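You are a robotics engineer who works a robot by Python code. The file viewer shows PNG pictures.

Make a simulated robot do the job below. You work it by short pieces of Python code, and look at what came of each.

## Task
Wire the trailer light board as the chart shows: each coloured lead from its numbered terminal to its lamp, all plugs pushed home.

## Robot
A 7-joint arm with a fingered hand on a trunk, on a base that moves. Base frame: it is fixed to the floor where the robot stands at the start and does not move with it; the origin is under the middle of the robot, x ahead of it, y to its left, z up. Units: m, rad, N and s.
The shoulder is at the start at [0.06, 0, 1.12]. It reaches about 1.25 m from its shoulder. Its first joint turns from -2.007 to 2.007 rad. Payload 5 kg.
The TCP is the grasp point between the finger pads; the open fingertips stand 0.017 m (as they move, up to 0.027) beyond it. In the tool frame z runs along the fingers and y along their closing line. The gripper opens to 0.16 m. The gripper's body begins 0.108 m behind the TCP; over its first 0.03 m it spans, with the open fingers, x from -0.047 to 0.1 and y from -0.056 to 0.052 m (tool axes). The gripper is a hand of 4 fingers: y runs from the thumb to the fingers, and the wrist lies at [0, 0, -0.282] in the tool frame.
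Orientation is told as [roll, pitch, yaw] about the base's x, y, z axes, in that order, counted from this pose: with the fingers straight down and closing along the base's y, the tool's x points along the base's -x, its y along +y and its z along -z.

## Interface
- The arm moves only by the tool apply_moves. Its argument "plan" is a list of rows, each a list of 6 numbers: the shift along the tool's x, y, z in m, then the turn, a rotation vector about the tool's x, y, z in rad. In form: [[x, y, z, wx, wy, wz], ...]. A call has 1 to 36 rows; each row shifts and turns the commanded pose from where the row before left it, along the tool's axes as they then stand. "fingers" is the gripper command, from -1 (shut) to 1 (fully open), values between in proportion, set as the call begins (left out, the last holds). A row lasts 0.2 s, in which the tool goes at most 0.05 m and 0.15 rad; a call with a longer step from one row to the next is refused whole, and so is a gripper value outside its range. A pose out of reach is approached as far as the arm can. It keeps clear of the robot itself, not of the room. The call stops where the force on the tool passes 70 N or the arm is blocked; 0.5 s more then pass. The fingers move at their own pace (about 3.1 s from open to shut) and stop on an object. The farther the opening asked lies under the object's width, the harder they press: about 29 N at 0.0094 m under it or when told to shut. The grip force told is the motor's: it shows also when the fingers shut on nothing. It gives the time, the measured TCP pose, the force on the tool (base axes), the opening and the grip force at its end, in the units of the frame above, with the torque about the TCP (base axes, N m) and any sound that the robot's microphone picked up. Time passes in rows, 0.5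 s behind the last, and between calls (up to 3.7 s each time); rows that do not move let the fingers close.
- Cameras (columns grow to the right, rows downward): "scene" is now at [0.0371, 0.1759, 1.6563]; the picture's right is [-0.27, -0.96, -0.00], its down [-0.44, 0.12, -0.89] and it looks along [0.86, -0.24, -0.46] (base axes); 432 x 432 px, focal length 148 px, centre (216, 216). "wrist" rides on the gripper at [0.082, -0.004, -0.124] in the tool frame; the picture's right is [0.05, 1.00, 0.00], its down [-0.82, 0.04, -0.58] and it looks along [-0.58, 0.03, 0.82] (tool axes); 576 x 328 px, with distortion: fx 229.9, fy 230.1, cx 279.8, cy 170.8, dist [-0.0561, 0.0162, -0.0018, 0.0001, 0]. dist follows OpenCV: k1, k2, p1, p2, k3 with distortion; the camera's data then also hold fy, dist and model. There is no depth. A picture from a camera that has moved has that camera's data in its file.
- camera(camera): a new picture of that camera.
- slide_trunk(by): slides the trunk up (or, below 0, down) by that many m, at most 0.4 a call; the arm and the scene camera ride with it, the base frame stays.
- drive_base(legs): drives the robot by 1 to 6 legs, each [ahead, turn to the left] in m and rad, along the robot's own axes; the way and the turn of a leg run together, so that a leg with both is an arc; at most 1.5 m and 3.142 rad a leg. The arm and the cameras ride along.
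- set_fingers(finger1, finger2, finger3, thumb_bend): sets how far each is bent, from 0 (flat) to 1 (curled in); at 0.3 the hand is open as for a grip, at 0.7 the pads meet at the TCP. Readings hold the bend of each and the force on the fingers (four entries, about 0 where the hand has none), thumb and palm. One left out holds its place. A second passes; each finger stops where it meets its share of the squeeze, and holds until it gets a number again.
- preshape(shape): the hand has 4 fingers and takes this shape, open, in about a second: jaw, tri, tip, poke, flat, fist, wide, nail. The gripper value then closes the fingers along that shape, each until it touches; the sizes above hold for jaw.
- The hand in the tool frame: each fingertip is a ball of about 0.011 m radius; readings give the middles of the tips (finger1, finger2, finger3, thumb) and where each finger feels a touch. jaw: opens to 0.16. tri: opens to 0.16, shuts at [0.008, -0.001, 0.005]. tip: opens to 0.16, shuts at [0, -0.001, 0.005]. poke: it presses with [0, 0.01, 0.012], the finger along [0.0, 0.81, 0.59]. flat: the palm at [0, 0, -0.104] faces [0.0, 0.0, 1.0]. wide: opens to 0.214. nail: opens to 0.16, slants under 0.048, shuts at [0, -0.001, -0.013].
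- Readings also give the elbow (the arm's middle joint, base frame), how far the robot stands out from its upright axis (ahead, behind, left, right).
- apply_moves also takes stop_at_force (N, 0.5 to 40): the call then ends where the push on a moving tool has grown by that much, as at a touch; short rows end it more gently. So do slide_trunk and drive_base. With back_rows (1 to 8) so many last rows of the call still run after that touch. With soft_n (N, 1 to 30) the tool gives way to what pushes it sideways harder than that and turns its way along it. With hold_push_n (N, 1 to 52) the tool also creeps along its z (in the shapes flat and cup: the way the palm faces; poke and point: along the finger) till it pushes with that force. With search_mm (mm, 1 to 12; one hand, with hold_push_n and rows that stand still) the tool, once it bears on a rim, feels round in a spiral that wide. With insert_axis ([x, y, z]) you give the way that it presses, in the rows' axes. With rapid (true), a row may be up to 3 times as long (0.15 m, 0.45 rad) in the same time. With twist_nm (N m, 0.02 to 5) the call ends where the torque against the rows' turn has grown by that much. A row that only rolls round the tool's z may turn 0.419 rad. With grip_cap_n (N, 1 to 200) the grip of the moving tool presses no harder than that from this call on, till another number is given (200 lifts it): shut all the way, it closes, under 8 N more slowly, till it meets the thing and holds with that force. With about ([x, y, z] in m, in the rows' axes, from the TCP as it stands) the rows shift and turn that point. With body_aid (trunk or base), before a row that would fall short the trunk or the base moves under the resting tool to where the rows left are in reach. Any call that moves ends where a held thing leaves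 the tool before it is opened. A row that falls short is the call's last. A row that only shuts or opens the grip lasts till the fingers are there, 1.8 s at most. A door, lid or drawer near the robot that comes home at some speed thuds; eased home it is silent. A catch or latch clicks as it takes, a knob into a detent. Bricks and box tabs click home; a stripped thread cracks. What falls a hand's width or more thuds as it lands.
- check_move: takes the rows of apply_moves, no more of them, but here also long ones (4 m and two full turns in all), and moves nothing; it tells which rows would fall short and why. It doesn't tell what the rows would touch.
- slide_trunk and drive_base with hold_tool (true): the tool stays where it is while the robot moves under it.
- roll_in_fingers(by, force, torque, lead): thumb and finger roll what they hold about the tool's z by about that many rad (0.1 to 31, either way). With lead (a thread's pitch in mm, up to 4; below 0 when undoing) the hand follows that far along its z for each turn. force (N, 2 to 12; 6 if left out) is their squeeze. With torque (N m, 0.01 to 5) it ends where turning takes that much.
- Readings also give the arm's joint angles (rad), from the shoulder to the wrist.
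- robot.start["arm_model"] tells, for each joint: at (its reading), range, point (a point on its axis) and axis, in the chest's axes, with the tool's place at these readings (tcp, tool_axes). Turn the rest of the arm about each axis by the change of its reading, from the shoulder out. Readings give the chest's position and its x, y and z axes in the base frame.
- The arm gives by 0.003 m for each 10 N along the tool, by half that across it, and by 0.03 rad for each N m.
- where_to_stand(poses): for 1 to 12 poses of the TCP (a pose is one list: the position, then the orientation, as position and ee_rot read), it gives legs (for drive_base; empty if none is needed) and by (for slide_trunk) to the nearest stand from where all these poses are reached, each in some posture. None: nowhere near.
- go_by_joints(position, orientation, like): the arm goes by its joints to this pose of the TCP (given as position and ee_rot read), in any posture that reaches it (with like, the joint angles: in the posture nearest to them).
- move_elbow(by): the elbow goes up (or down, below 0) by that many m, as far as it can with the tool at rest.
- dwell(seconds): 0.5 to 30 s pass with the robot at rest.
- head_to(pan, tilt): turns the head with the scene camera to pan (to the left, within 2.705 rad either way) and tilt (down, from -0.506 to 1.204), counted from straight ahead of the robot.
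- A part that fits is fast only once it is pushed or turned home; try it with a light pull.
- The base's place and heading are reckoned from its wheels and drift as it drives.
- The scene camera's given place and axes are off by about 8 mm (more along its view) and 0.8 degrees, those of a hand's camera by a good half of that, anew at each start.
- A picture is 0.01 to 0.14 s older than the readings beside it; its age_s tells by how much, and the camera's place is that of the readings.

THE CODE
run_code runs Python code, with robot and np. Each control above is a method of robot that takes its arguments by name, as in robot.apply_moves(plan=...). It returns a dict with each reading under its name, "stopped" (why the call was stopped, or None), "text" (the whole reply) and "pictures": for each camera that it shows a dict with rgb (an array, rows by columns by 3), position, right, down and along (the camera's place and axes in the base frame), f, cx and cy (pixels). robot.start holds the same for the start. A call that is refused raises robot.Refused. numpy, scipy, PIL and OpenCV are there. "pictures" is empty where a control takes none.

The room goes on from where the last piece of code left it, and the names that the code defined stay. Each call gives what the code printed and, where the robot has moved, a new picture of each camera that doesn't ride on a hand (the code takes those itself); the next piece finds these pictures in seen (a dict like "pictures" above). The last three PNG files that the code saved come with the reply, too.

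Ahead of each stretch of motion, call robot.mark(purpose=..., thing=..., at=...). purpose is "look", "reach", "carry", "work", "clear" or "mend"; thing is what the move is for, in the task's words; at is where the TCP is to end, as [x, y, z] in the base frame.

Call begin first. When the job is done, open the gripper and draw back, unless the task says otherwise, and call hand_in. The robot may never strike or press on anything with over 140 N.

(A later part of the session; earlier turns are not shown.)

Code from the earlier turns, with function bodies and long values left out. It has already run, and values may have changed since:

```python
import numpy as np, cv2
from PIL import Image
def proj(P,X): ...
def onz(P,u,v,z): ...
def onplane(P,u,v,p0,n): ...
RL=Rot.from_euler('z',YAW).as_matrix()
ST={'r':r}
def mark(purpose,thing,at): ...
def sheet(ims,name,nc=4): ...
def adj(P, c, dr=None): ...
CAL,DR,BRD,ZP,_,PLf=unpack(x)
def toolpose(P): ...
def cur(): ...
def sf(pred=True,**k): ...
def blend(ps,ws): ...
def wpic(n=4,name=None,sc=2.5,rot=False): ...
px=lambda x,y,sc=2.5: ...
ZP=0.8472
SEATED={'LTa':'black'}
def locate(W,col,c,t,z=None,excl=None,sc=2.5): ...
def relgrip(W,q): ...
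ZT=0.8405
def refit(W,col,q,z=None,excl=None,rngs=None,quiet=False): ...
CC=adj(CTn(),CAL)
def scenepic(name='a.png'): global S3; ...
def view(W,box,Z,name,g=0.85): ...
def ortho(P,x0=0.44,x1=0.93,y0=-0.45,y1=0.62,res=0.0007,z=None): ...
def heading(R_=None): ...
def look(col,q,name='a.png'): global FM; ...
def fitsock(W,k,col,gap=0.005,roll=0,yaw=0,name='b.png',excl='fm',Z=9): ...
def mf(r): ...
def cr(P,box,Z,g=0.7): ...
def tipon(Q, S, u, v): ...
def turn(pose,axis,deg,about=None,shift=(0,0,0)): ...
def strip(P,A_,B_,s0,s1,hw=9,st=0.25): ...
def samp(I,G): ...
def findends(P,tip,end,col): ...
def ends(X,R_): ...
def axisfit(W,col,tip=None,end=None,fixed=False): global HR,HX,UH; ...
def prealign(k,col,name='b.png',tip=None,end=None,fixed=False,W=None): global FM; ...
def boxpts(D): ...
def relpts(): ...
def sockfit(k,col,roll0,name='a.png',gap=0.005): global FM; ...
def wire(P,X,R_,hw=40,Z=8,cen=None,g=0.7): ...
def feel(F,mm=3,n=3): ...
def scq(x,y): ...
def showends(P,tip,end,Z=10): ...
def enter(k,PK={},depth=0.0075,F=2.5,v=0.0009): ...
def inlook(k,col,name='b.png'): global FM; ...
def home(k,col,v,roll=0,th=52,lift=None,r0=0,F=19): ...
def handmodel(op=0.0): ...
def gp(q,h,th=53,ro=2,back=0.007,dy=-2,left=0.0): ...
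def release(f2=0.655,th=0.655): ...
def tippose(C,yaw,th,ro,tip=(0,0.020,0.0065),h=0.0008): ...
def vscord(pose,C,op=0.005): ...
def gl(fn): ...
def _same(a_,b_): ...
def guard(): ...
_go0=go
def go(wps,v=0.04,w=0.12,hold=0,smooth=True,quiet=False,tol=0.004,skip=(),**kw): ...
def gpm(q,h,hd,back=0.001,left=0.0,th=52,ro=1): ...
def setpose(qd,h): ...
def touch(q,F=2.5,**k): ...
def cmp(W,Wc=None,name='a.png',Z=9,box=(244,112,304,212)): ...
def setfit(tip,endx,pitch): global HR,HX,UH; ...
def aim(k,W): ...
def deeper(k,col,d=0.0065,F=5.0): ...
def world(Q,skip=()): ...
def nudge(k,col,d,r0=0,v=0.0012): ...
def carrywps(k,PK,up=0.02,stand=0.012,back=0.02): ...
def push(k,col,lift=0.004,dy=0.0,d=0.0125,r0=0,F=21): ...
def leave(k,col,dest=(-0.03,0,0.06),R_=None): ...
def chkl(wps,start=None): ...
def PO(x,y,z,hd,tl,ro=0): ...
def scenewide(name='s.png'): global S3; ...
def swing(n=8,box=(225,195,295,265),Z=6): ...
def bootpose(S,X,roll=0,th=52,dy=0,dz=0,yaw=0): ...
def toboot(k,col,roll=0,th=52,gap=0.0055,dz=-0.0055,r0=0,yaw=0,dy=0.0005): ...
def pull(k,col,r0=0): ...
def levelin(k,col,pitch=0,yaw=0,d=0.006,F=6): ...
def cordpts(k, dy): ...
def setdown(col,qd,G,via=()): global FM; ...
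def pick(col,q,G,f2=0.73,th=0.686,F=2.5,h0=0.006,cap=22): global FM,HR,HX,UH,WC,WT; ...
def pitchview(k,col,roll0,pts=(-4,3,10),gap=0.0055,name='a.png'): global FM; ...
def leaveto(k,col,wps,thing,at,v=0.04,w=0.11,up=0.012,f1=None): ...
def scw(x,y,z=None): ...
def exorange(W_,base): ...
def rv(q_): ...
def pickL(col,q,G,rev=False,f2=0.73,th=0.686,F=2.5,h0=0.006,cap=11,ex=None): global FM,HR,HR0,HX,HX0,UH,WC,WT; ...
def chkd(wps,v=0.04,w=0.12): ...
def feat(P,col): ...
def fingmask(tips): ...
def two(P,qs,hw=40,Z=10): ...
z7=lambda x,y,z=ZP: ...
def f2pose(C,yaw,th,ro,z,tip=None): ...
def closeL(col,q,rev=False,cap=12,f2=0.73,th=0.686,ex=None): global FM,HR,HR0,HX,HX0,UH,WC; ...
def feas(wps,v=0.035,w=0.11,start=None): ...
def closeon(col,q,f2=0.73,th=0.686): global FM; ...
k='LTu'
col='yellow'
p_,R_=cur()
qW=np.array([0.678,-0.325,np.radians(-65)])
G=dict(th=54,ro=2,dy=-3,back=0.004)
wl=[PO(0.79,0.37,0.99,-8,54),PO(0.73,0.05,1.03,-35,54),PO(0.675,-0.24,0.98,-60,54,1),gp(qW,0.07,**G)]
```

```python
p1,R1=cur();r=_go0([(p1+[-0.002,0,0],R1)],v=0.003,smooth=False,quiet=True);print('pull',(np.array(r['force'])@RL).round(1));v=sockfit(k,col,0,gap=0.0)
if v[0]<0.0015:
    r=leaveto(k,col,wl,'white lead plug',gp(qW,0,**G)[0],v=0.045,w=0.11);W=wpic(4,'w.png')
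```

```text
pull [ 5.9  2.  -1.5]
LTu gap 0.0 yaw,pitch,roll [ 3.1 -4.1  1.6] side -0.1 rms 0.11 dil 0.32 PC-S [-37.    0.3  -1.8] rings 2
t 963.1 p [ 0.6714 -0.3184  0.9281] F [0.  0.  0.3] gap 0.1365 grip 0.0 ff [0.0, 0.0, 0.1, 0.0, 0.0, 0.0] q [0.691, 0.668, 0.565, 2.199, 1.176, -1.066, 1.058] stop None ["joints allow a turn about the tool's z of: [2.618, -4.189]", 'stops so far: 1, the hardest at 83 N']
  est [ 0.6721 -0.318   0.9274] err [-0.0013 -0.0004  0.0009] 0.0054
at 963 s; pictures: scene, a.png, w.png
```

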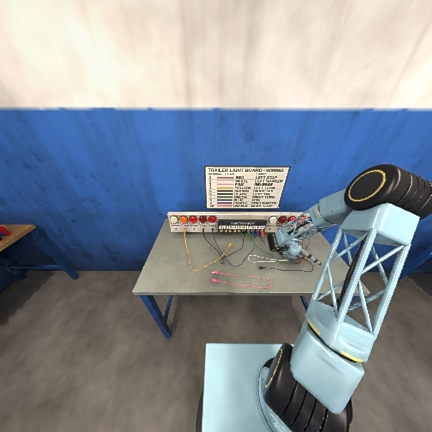

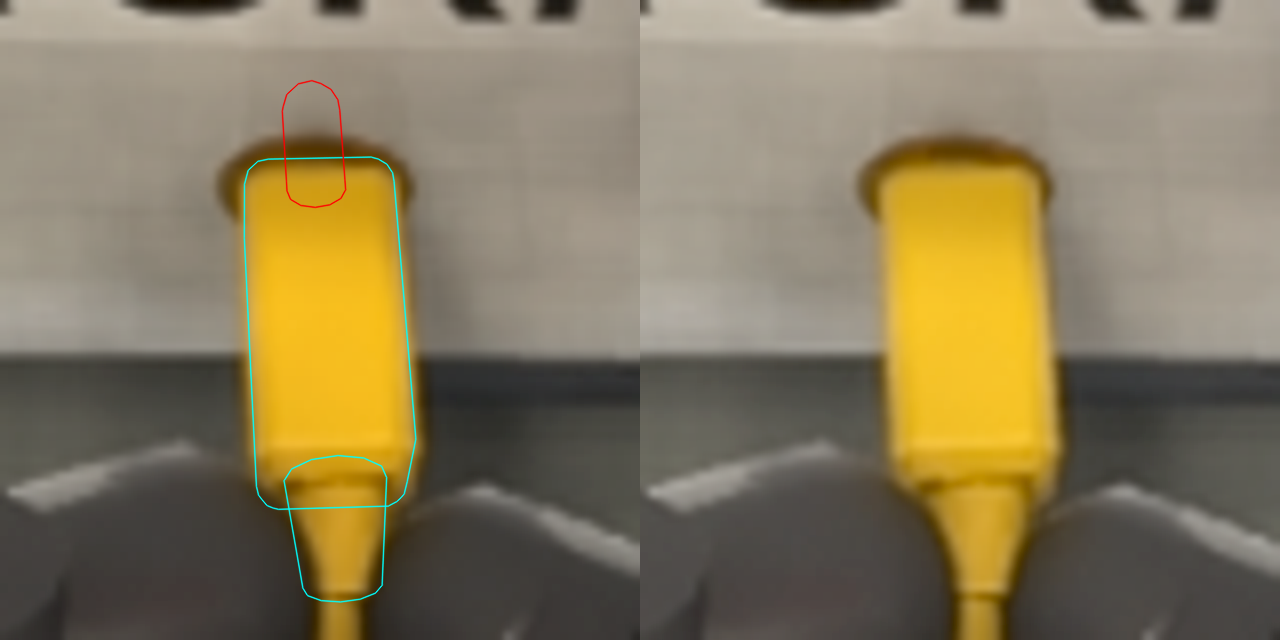

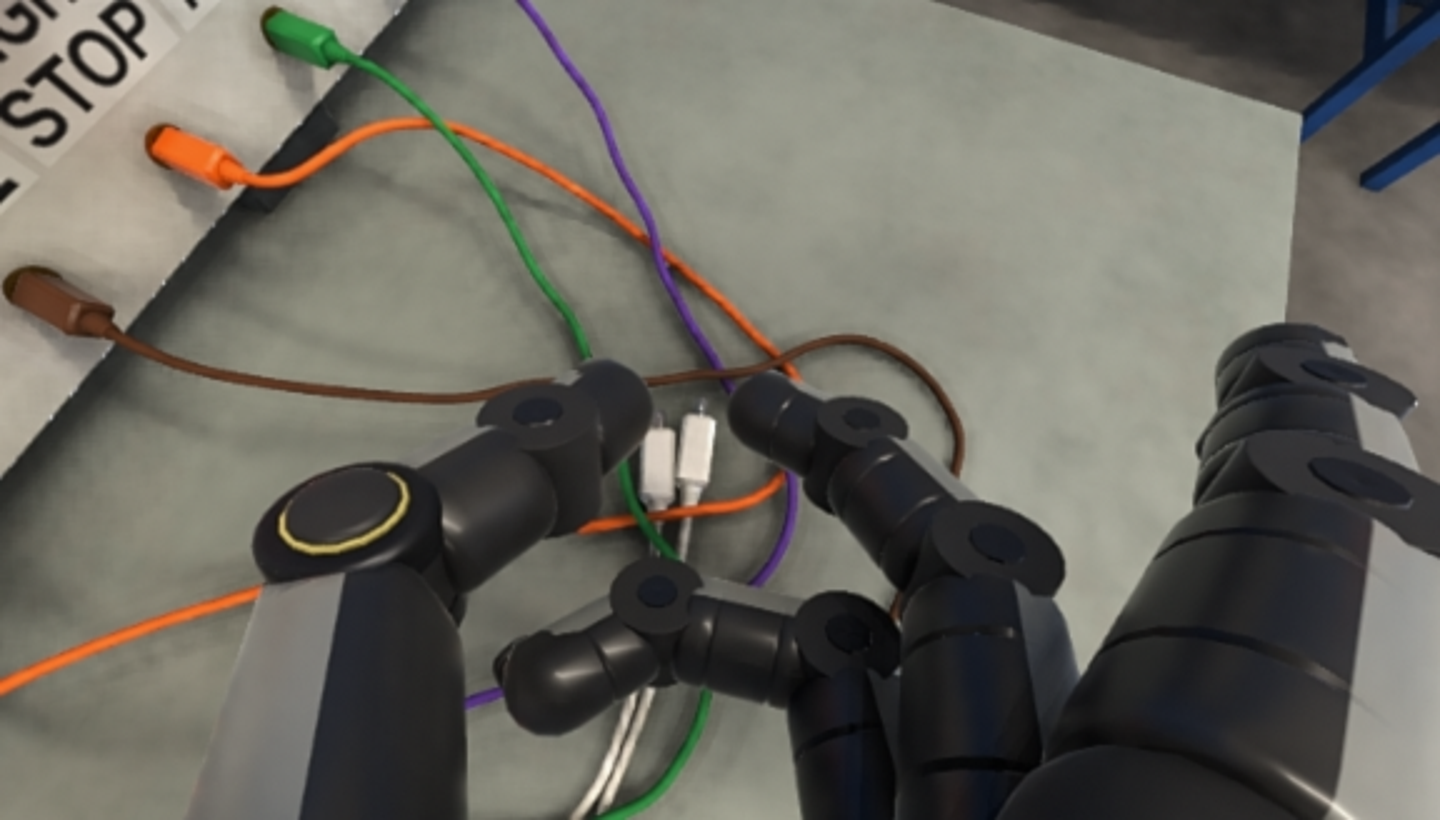

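```python
Pq=adj(W,CAL);view(W,(216,130,356,250),9,'a.png',0.8)
Image.fromarray(ortho(Pq,0.58,0.78,-0.42,-0.20,0.0002)).save('b.png')
for n_,(x,y,z) in dict(Lc=(658,463,ZP),Lt=(659,412,ZP),Rc=(697,449,ZP),Rt=(703,398,ZP),g1=(625,470,ZT+.003),g2=(640,515,ZT+.008),g3=(670,555,ZT+.008),o1=(660,516,ZT+.012),o2=(740,505,ZT+.003),o3=(780,478,ZT+.003),p1=(792,490,ZT+.006),p2=(725,378,ZT+.003),b1=(690,378,ZT+.007)).items():print(n_,onz(Pq,*px(x,y),z)[:2])
```

```text
Lc [ 0.6894 -0.3229]
Lt [ 0.6979 -0.3424]
Rc [ 0.6776 -0.3342]
Rt [ 0.684 -0.355]
g1 [ 0.7009 -0.3159]
g2 [ 0.6869 -0.3013]
g3 [ 0.6703 -0.2922]
o1 [ 0.6792 -0.3035]
o2 [ 0.6537 -0.321 ]
o3 [ 0.6432 -0.3372]
p1 [ 0.6373 -0.3338]
p2 [ 0.6797 -0.3684]
b1 [ 0.6924 -0.3609]
at 963 s; pictures: a.png, b.png
```

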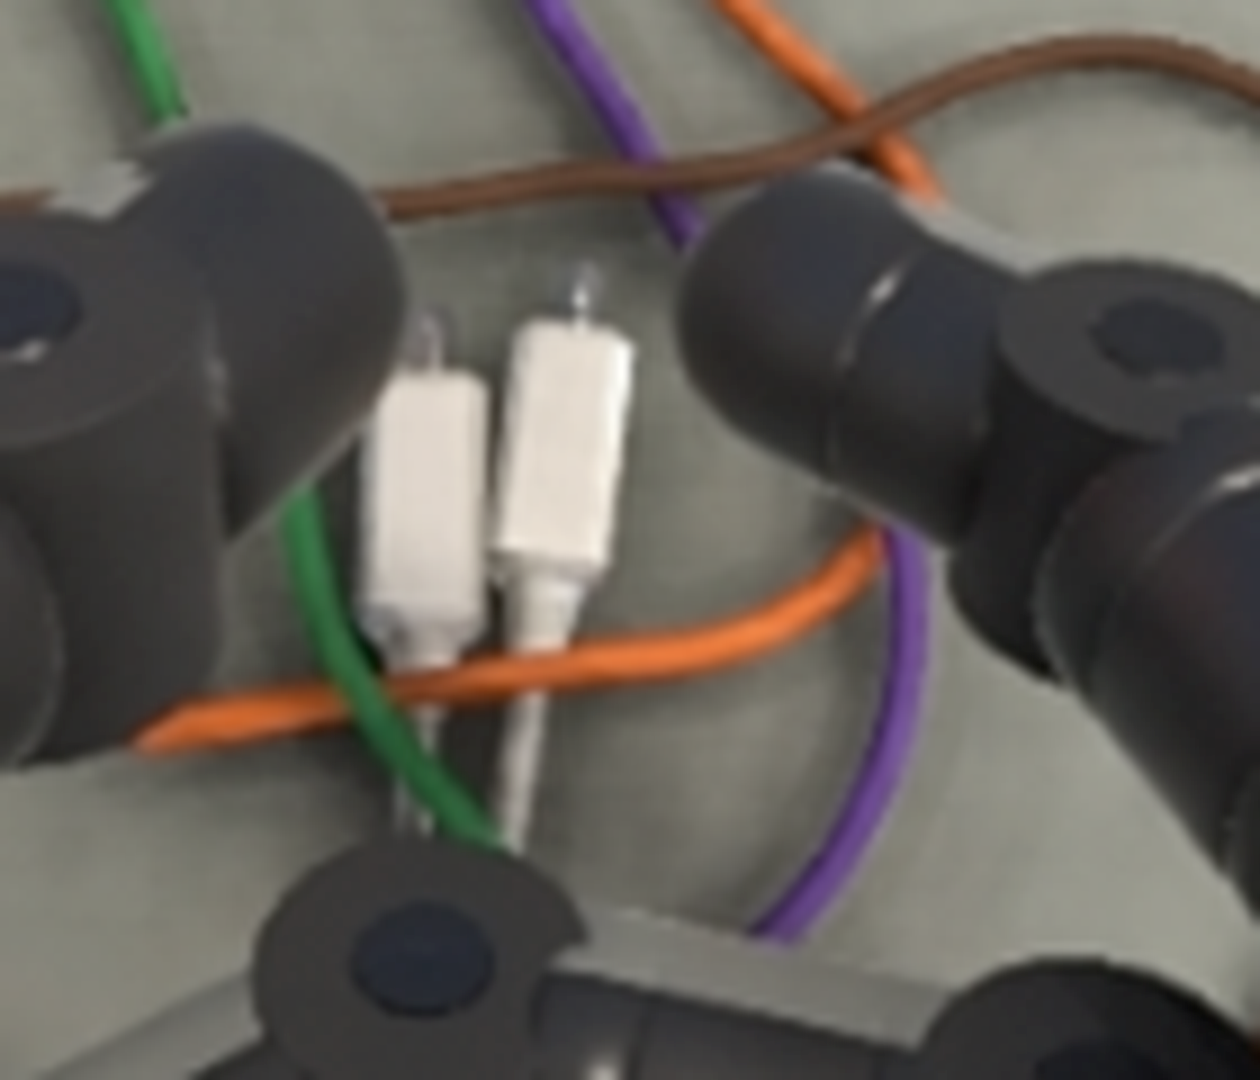

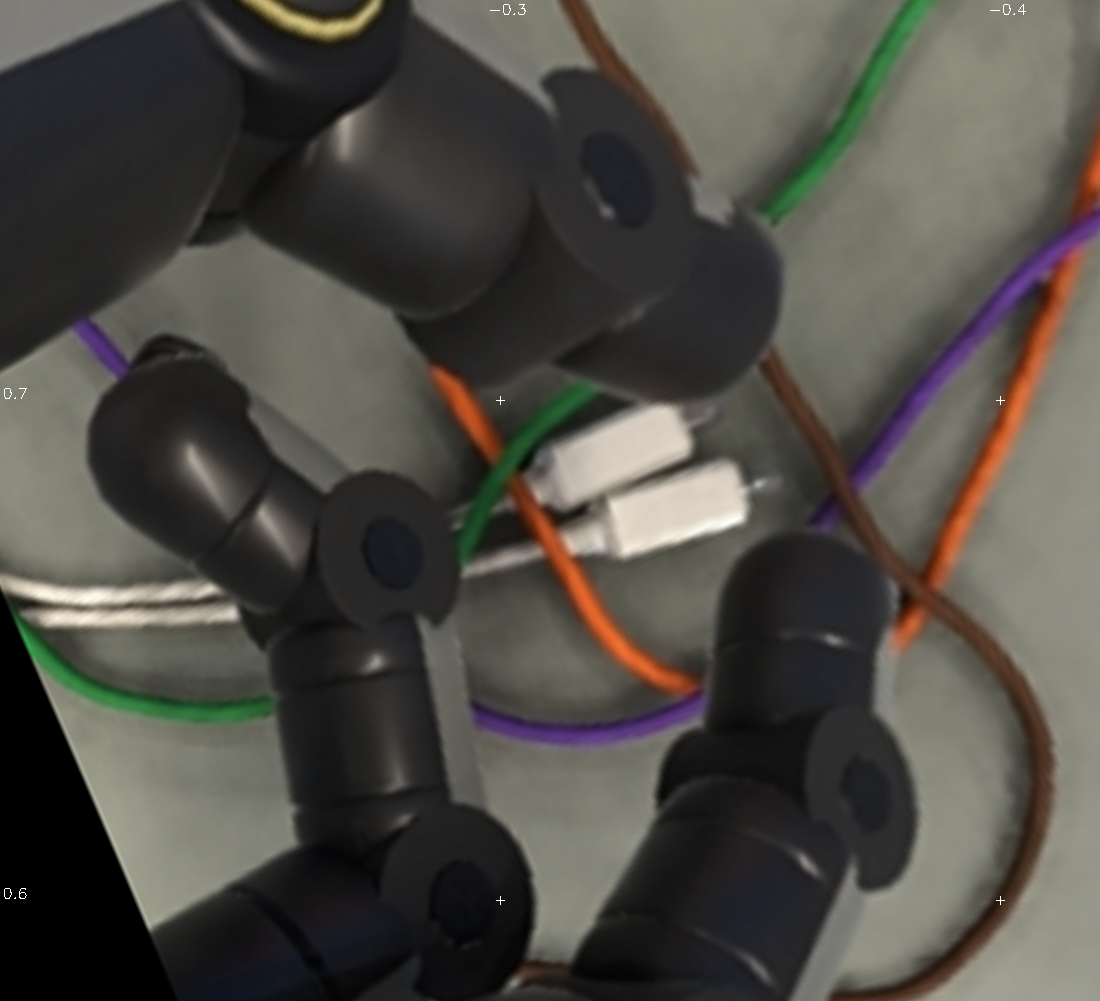

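```python
qR=np.array([0.6776,-0.3342,np.radians(-73)]);qL=np.array([0.6894,-0.3229,np.radians(-66.5)])
ax_=np.array([np.cos(qR[2]),np.sin(qR[2])]);lf_=np.array([-ax_[1],ax_[0]]);ST['est']=blend([cur(),toolpose(W)],[1,1])
NT=np.array(ST['r']['fingertips'][1])+[-0.0055,-0.003,0.013];print(NT)
C_=qR[:2]-0.0065*ax_+0.0075*lf_
mark('work','left white plug (push it clear of its twin)',np.r_[C_+0.05*lf_,0.868])
Pa=f2pose(C_,-71,32,0,ZT+0.022,NT)
r=go([f2pose(C_,-70,38,0,ZT+0.045,NT),Pa],v=0.014,w=0.08,quiet=True);W=wpic(4,'w.png');Pq=adj(W,CAL);pose=toolpose(W);print(((pose[0]+pose[1]@NT-np.r_[C_,ZT])*1e3).round(1))
sheet(two(Pq,[qL,qR],hw=50,Z=8),'a.png')
```

```text
[-0.005   0.0183  0.0189]
[-1.7 -1.  21.8]
at 965 s; pictures: scene, w.png, a.png
```

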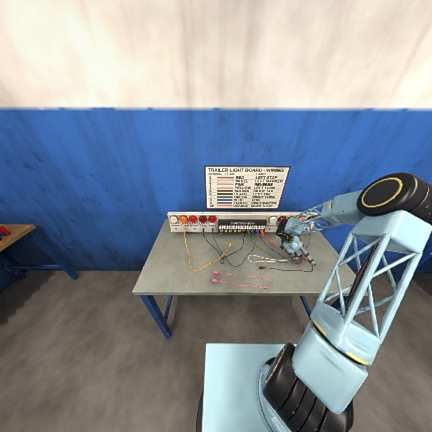

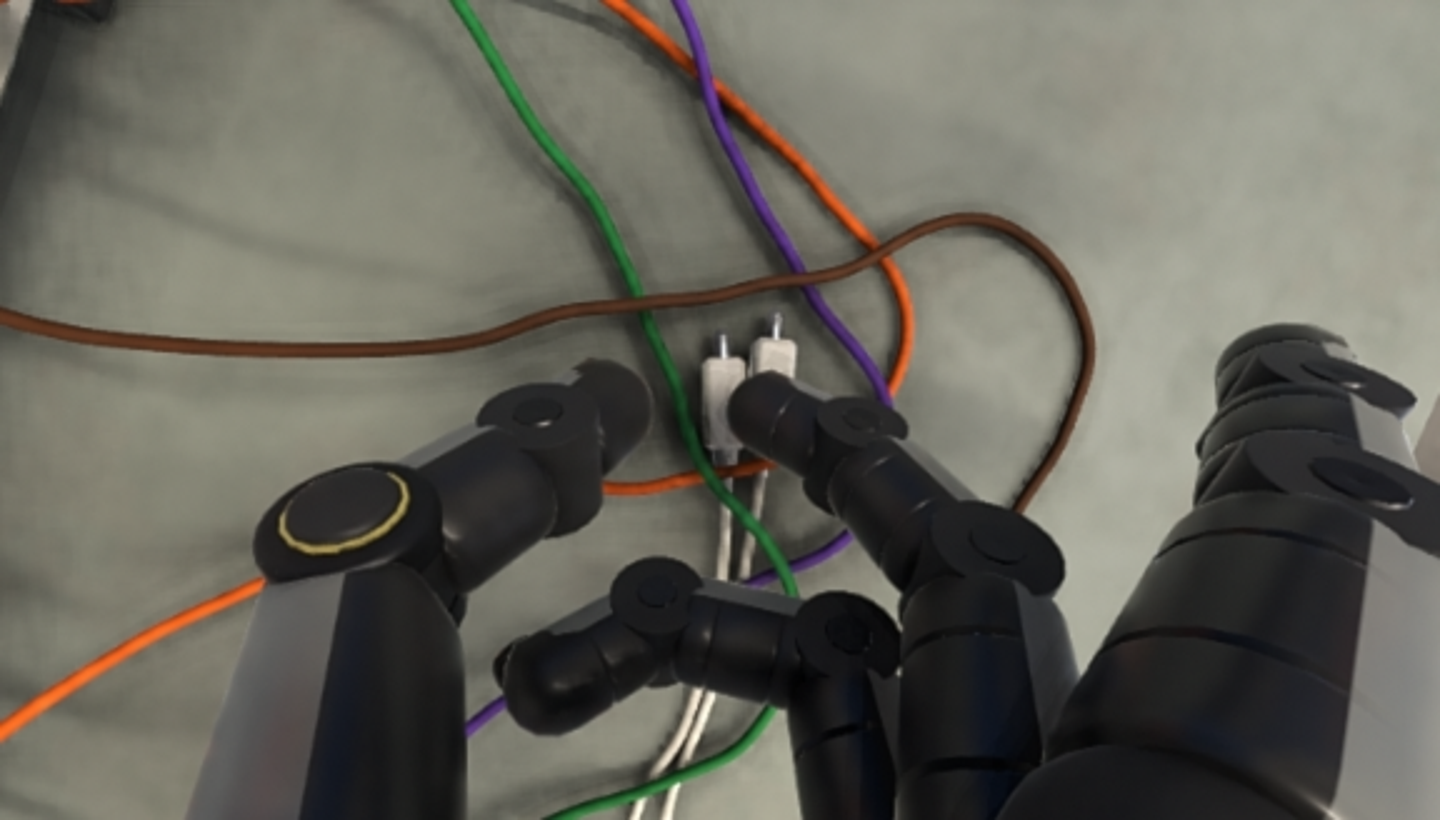

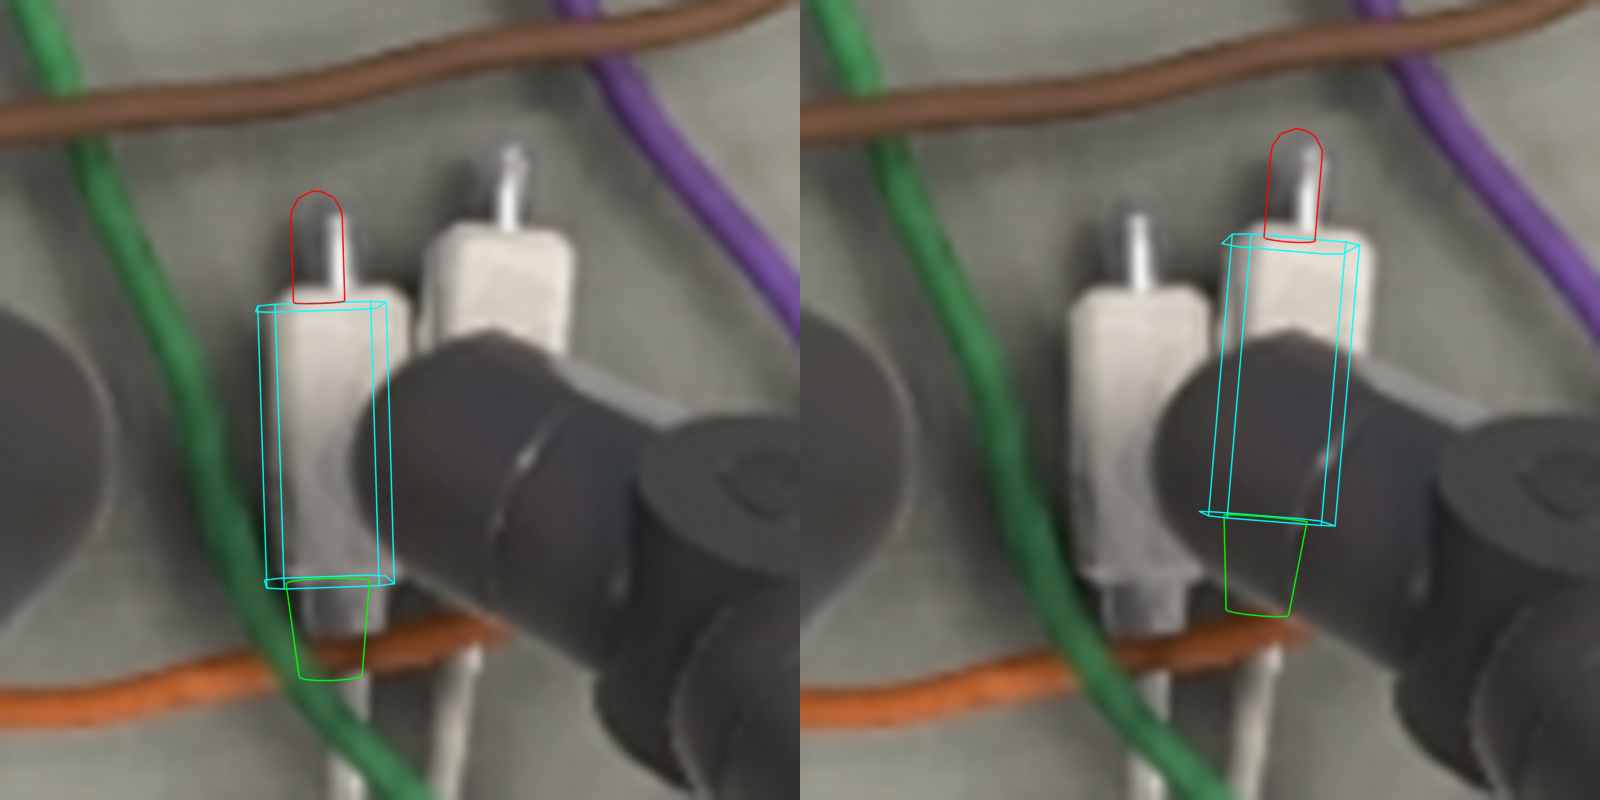

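```python
c=proj(Pq,np.r_[np.mean([qL[:2],qR[:2]],0),ZP])[0];x0,y0=int(round(c[0]))-50,int(round(c[1]))-50;print(c,x0,y0)
u,v_=x0+492/8-.5,y0+331/8-.5
for xx in(0.004,0.0055,0.007):print(xx,onplane(CC,u,v_,np.array([xx,0,0]),np.array([1.,0,0])))
print(ST['r']['fingertips'][1],proj(CC,np.array(ST['r']['fingertips'][1])))
zz=lambda x,y,z:onz(Pq,x0+x/8-.5,y0+y/8-.5,z)
g1=zz(424,330,ZT+0.0115);print('seam front',g1,(g1[:2]-qR[:2])@ax_,(g1[:2]-qR[:2])@lf_)
for nm,(x,y) in dict(Lfr=(411,305),Lfl=(272,305),Rfl=(440,245),Rfr=(573,250),Lrl=(284,575),Lrr=(400,575)).items():
    g=zz(x,y,ZT+0.0115);print(nm,round((g[:2]-qR[:2])@ax_*1e3,1),round((g[:2]-qR[:2])@lf_*1e3,1))
```

```text
[296.5987 157.0147] 247 107
0.004 [0.004  0.0227 0.0214]
0.0055 [0.0055 0.0222 0.0187]
0.007 [0.007  0.0218 0.016 ]
[0.0005, 0.0213, 0.0059] [[307.6495 164.069 ]]
seam front [ 0.6845 -0.3357  0.852 ] 0.003403037629752301 0.006142360183394027
Lfr 5.7 7.6
Lfl 4.6 20.7
Rfl 11.5 5.3
Rfr 12.1 -7.4
Lrl -20.8 17.5
Lrr -20.0 6.5
at 965 s; pictures: none, as the robot has not moved
```

```python
NT=np.array([-0.005,0.0222,0.0187]);ST['est']=pose
C_=qR[:2]-0.0065*ax_+0.0064*lf_
go([f2pose(C_,-71,32,0,ZT+0.0155,NT)],v=0.003,smooth=False,quiet=True);Wa=wpic(3);pose=toolpose(Wa);d_=pose[0]+pose[1]@NT-np.r_[C_,ZT];print(round(d_[:2]@ax_*1e3,1),round(d_[:2]@lf_*1e3,1),round(d_[2]*1e3,1));ST['est']=blend([cur(),pose],[1,1])
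r=go([f2pose(C_,-71,32,0,ZT+0.0145,NT),f2pose(C_,-71,32,0,ZT+0.007,NT)],v=0.001,smooth=False,stop_at_force=1.8,quiet=True);p_,R_=cur()
print(bool(r['stopped']),((p_+R_@NT)[2]-ZT)*1e3,r['finger forces'],r['touch']);Wb=wpic(3)
sheet([cr(P,(254,112,354,212),6,0.7) for P in(Wa,Wb)],'a.png')
```

```text
-0.9 2.0 16.0
True 13.064913137321387 [0.1, 2.3, 0.0, 0.0, 0.0, 0.0] [None, [-0.006, 0.0192, 0.0188], None, None]
at 968 s; pictures: scene, a.png
```

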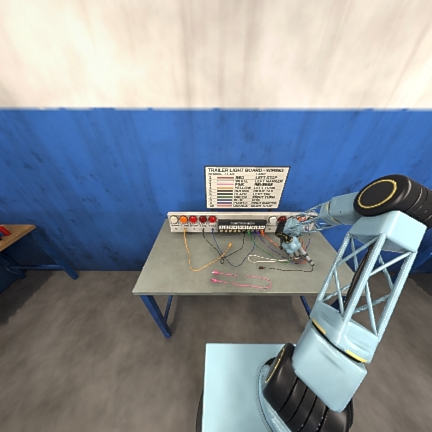

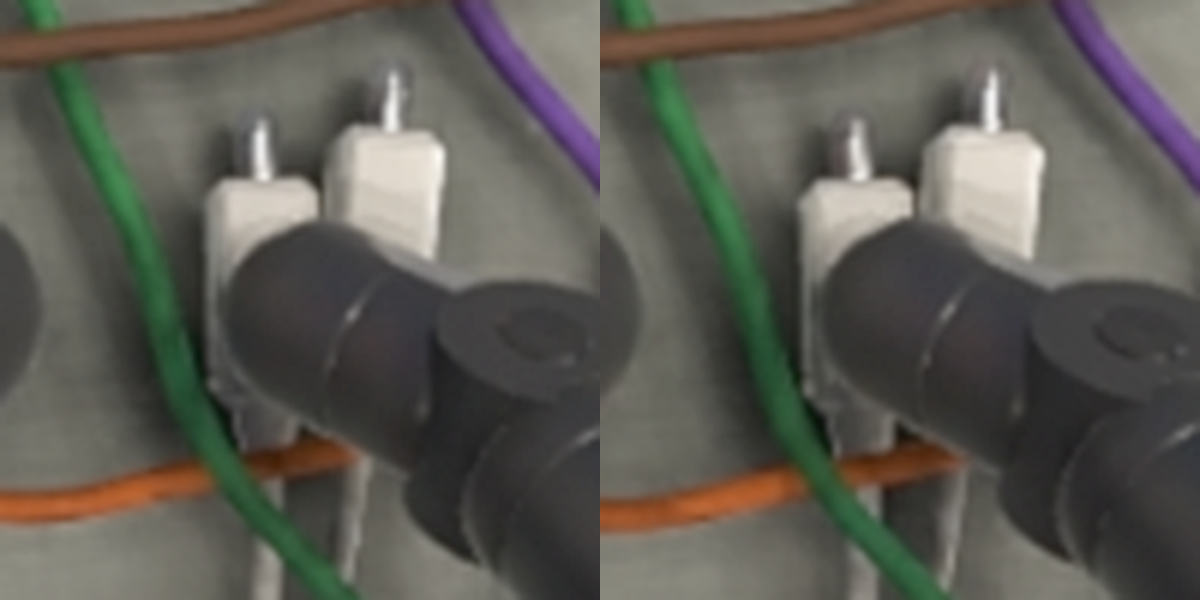

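```python
NT=np.array([-0.006,0.0192,0.0188]);p_,R_=cur()
go([(p_+np.r_[-0.0031*lf_,0.0014],R_)],v=0.003,smooth=False,quiet=True);p_,R_=cur()
r=go([(p_+[0,0,-0.007],R_)],v=0.001,smooth=False,stop_at_force=2.0,quiet=True);p_,R_=cur()
print(bool(r['stopped']),((p_+R_@NT)[2]-ZT)*1e3,r['finger forces'],r['touch']);Wb=wpic(3);pose=toolpose(Wb);d_=pose[0]+pose[1]@NT-np.r_[C_,ZT];print(round(d_[:2]@ax_*1e3,1),round(d_[:2]@lf_*1e3,1),round(d_[2]*1e3,1))
sheet([cr(P,(254,112,354,212),6,0.7) for P in(Wa,Wb)],'a.png')
```

```text
True 12.747454941487991 [0.1, 3.1, 0.0, 0.1, 0.0, 0.1] [None, [-0.0058, 0.0181, 0.0188], None, None]
-1.5 2.2 12.0
at 970 s; pictures: scene, a.png
```

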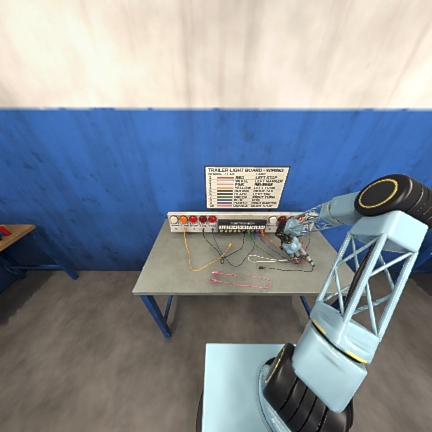

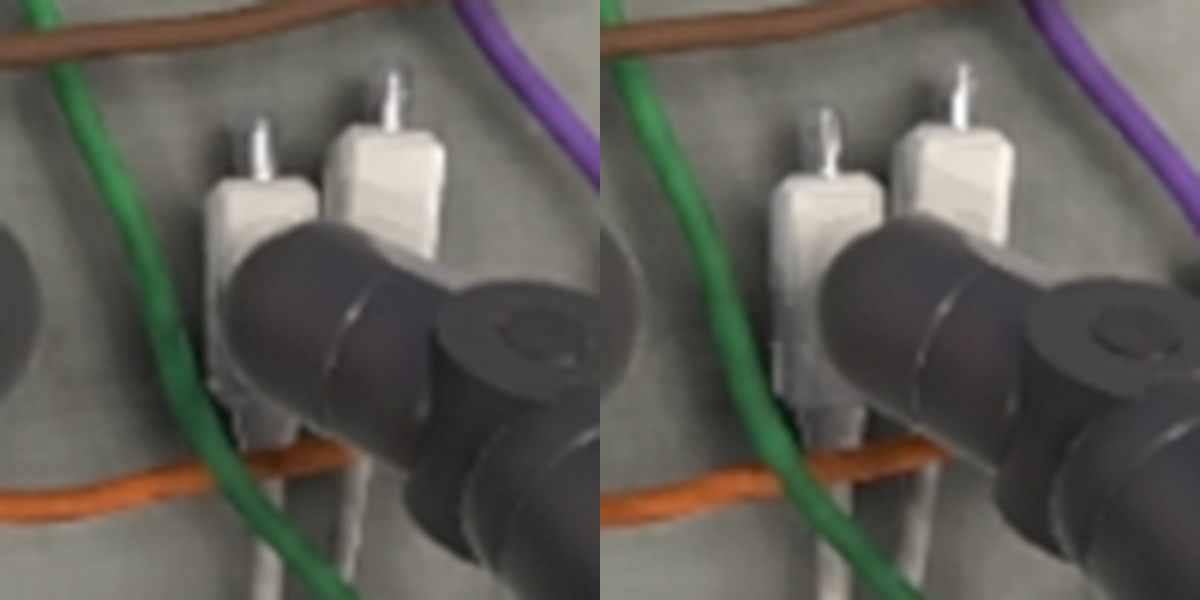

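```python
p_,R_=cur();r=_go0([(p_+np.r_[0.011*lf_,0.0],R_)],v=0.0025,smooth=False,quiet=True);print(r['finger forces'],r['touch'],(np.array(r['force'])@RL).round(1));Wb=wpic(3)
sheet([cr(P,(234,112,374,232),5,0.7) for P in(Wa,Wb)],'a.png')
```

```text
[0.0, 2.1, 0.0, 0.0, 0.0, 0.0] [None, [-0.0058, 0.0176, 0.019], None, None] [-0.7 -0.2  2.2]
at 971 s; pictures: scene, a.png
```

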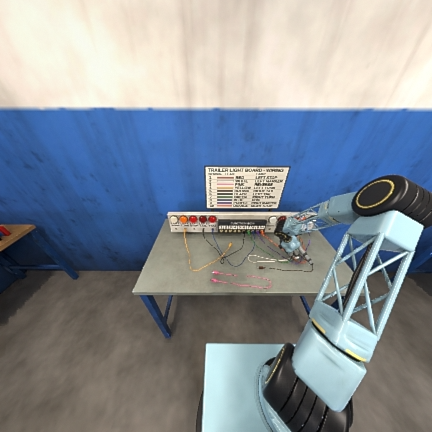

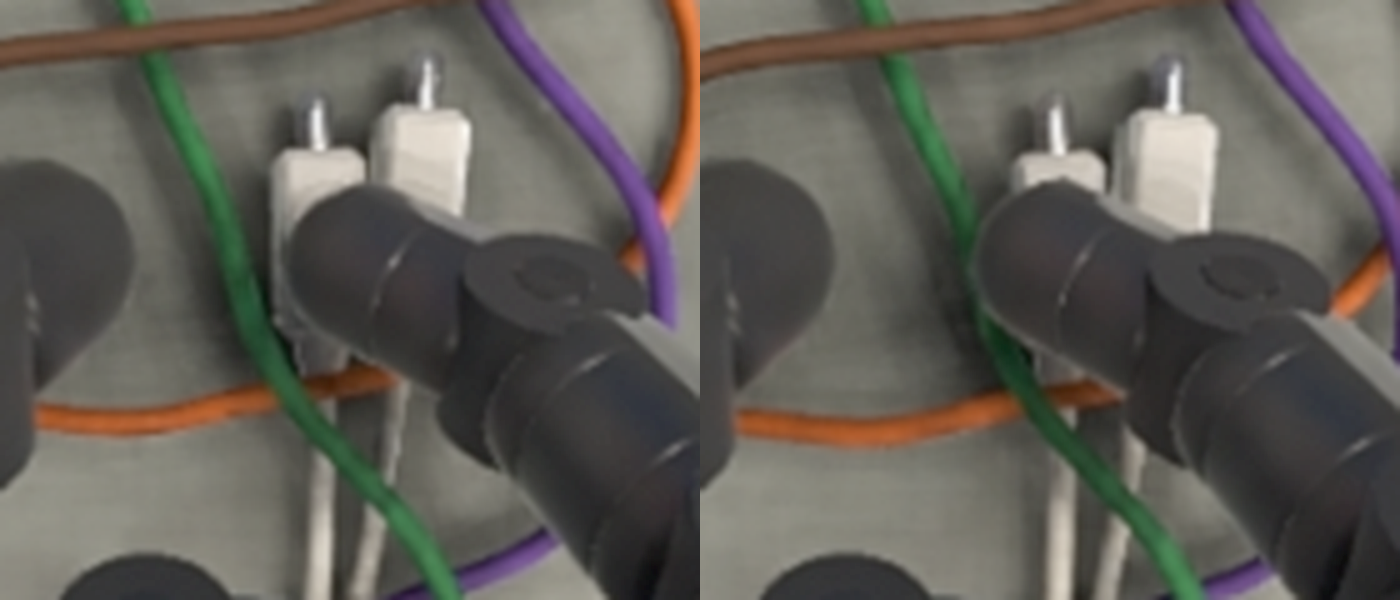

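```python
NT=np.array([-0.0058,0.0188,0.0188]);ST['est']=toolpose(Wb);p_,R_=cur()
C_=qR[:2]-0.0176*ax_+0.0046*lf_
go([(p_+[0,0,0.003],R_),f2pose(C_,-71,32,0,ZT+0.0165,NT)],v=0.004,smooth=False,quiet=True);Wa=wpic(3);pose=toolpose(Wa);d_=pose[0]+pose[1]@NT-np.r_[C_,ZT];print(round(d_[:2]@ax_*1e3,1),round(d_[:2]@lf_*1e3,1),round(d_[2]*1e3,1));ST['est']=pose
Pq=adj(Wa,CAL);im=cr(Wa,(254,112,354,212),9,0.7)
for P_,c_ in((np.r_[C_,ZT+0.0115],(255,0,0)),(np.r_[qR[:2]+0.0057*ax_+0.0076*lf_,ZT+0.0115],(0,255,0)),(np.r_[qR[:2]+0.0121*ax_-0.0074*lf_,ZT+0.0115],(0,255,0)),(np.r_[qR[:2]+0.0046*ax_+0.0207*lf_,ZT+0.0115],(0,255,0))):
    u_=((proj(Pq,P_)[0]-[254,112]+.5)*9).astype(int);cv2.drawMarker(im,(int(u_[0]),int(u_[1])),c_,cv2.MARKER_CROSS,20,1)
sheet([im],'a.png')
```

```text
0.6 0.4 14.8
at 973 s; pictures: scene, a.png
```

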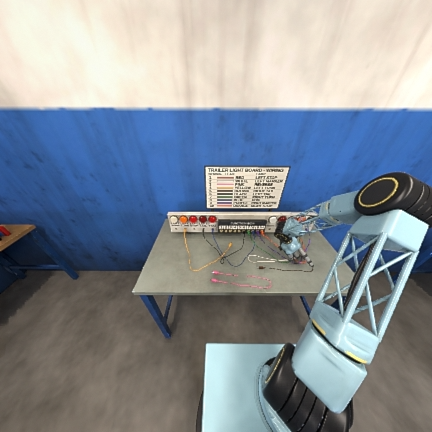

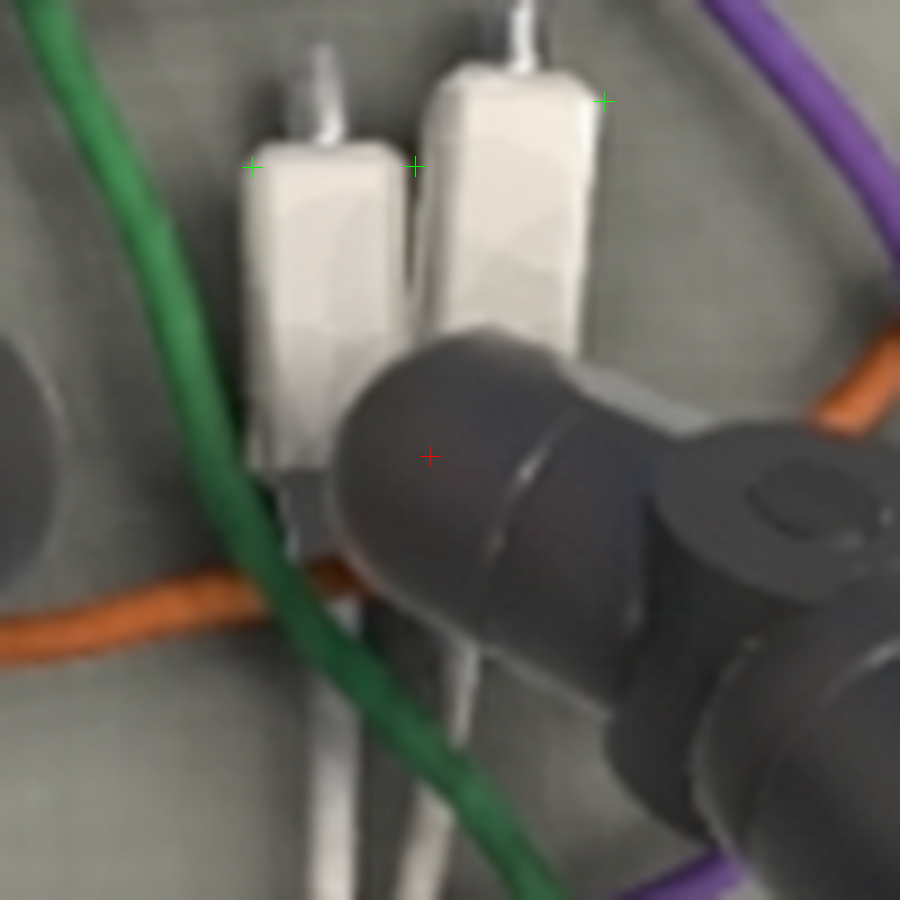

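```python
C_=C_+0.0009*ax_
r=go([f2pose(C_,-71,32,0,ZT+0.014,NT),f2pose(C_,-71,32,0,ZT+0.006,NT)],v=0.001,smooth=False,stop_at_force=2.0,quiet=True);p_,R_=cur()
print(bool(r['stopped']),((p_+R_@NT)[2]-ZT)*1e3,r['finger forces'],r['touch']);Wb=wpic(3);pose=toolpose(Wb);d_=pose[0]+pose[1]@NT-np.r_[C_,ZT];print(round(d_[:2]@ax_*1e3,1),round(d_[:2]@lf_*1e3,1),round(d_[2]*1e3,1))
sheet([cr(P,(254,112,354,212),6,0.7) for P in(Wa,Wb)],'a.png')
```

```text
True 9.036346768342195 [0.1, 2.5, 0.1, 0.0, 0.0, 0.1] [None, [0.0001, 0.0169, 0.0191], None, None]
-1.9 0.7 7.6
at 975 s; pictures: scene, a.png
```

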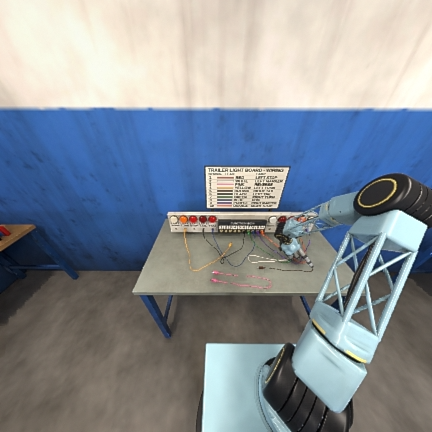

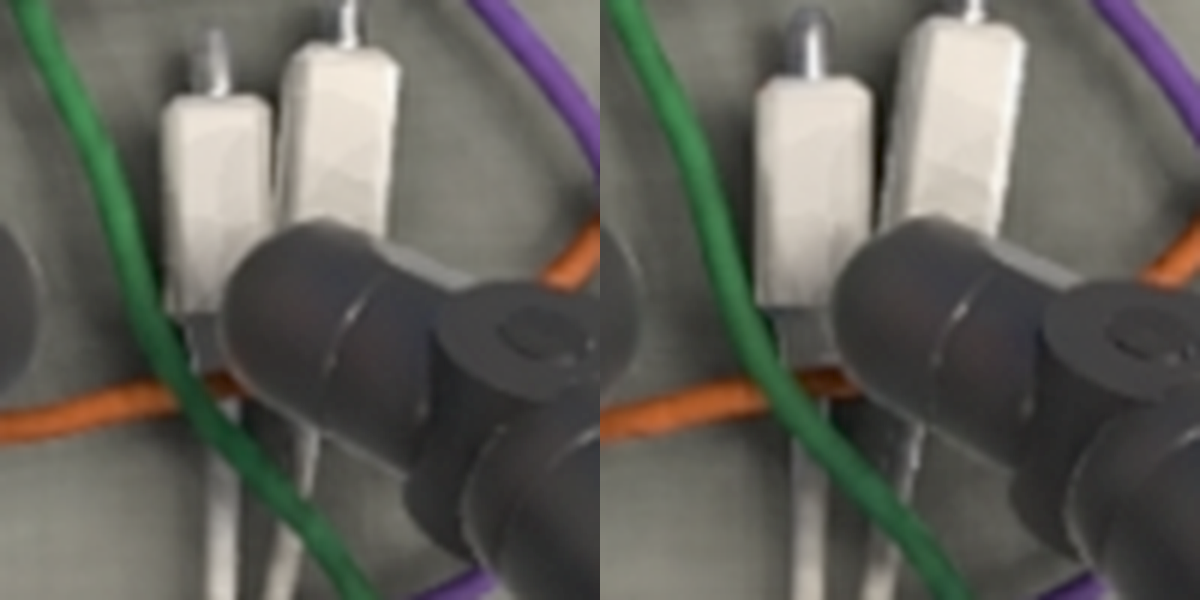

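```python
p_,R_=cur();r=_go0([(p_+np.r_[0.003*lf_+0.001*ax_,0.0010],R_),(p_+np.r_[0.014*lf_+0.003*ax_,0.0012],R_)],v=0.0025,smooth=False,quiet=True);print(r['finger forces'],r['touch'],(np.array(r['force'])@RL).round(1));Wb=wpic(3)
sheet([cr(P,(234,112,374,232),5,0.7) for P in(Wa,Wb)],'a.png')
```

```text
Traceback (most recent call last):
  File "code364", line 1, in <module>
    p_,R_=cur();r=_go0([(p_+np.r_[0.003*lf_+0.001*ax_,0.0010],R_),(p_+np.r_[0.014*lf_+0.003*ax_,0.0012],R_)],v=0.0025,smooth=False,quiet=True);print(r['finger forces'],r['touch'],(np.array(r['force'])@RL).round(1));Wb=wpic(3)
                                                                                                                                                                        ~^^^^^^^^^
KeyError: 'touch'
at 977 s; pictures: scene
```

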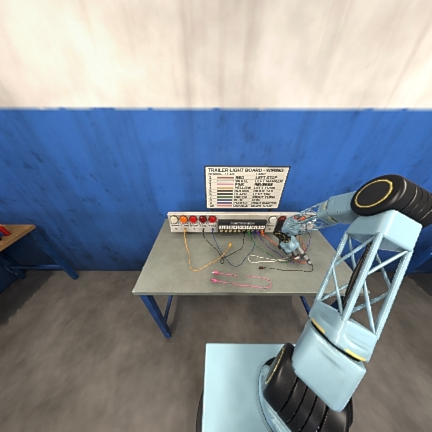

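```python
print(r['finger forces']);Wb=wpic(3);sheet([cr(P,(234,102,394,242),5,0.7) for P in(Wa,Wb)],'a.png')
```

```text
[0.0, 0.1, 0.0, 0.1, 0.1, 0.1]
at 977 s; pictures: a.png
```

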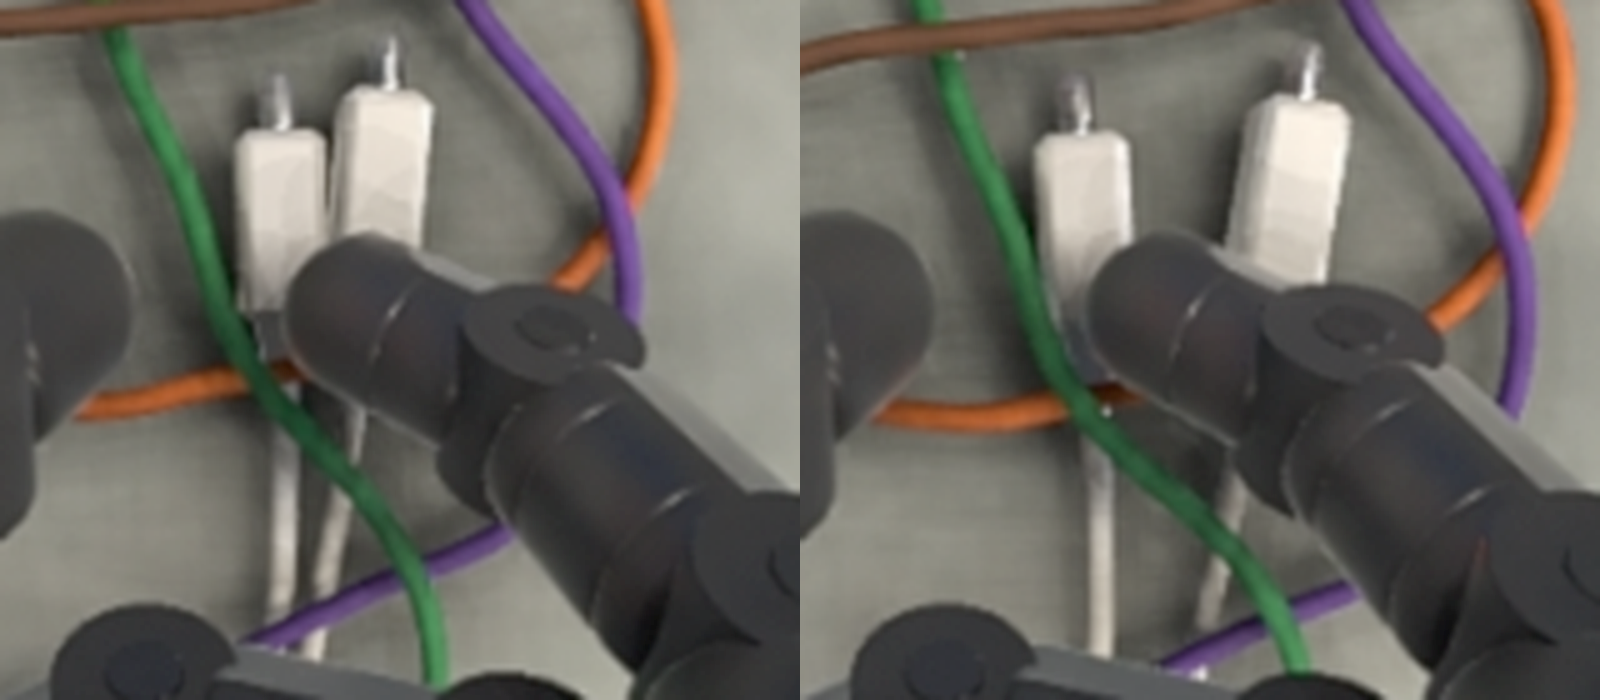

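```python
p_,R_=cur();r=_go0([(p_+np.r_[0.021*lf_+0.001*ax_,0.0],R_)],v=0.003,smooth=False,quiet=True);print(r['finger forces']);Wb=wpic(3)
q,im=locate(Wb,'white',(0,0),(0,1)) if False else (qR+[0,0,0],None)
q[:2]=qR[:2]-0.002*lf_;q[2]=np.radians(-76)
G=dict(th=46,ro=1.5,dy=-3,back=0.001,left=-0.0005);mark('reach','white lead plug',gp(q,0,**G)[0]);p_,R_=cur()
r=go([(p_+np.r_[-0.003*lf_,0.008],R_),gp(q,0.022,**G)],v=0.009,w=0.06,quiet=True);W=wpic(4,'w.png');FM=fingmask(r['fingertips']);q,im=refit(W,'white',q,excl=FM);relgrip(W,q);ST['est']=blend([cur(),toolpose(W)],[1,1])
sheet([im,cr(W,(214,102,354,242),3.6,0.7) if False else cr(Wb,(234,102,402,270),3,0.7)],'a.png')
```

```text
[0.1, 0.2, 0.0, 0.0, 0.1, 0.1]
white [ 0.6764 -0.3375] -78.3 rms 0.19 dil -0.12
pinch: ahead, left, above table mm [-2.9  0.1 34.9] hand yaw -0.3
at 981 s; pictures: scene, w.png, a.png
```

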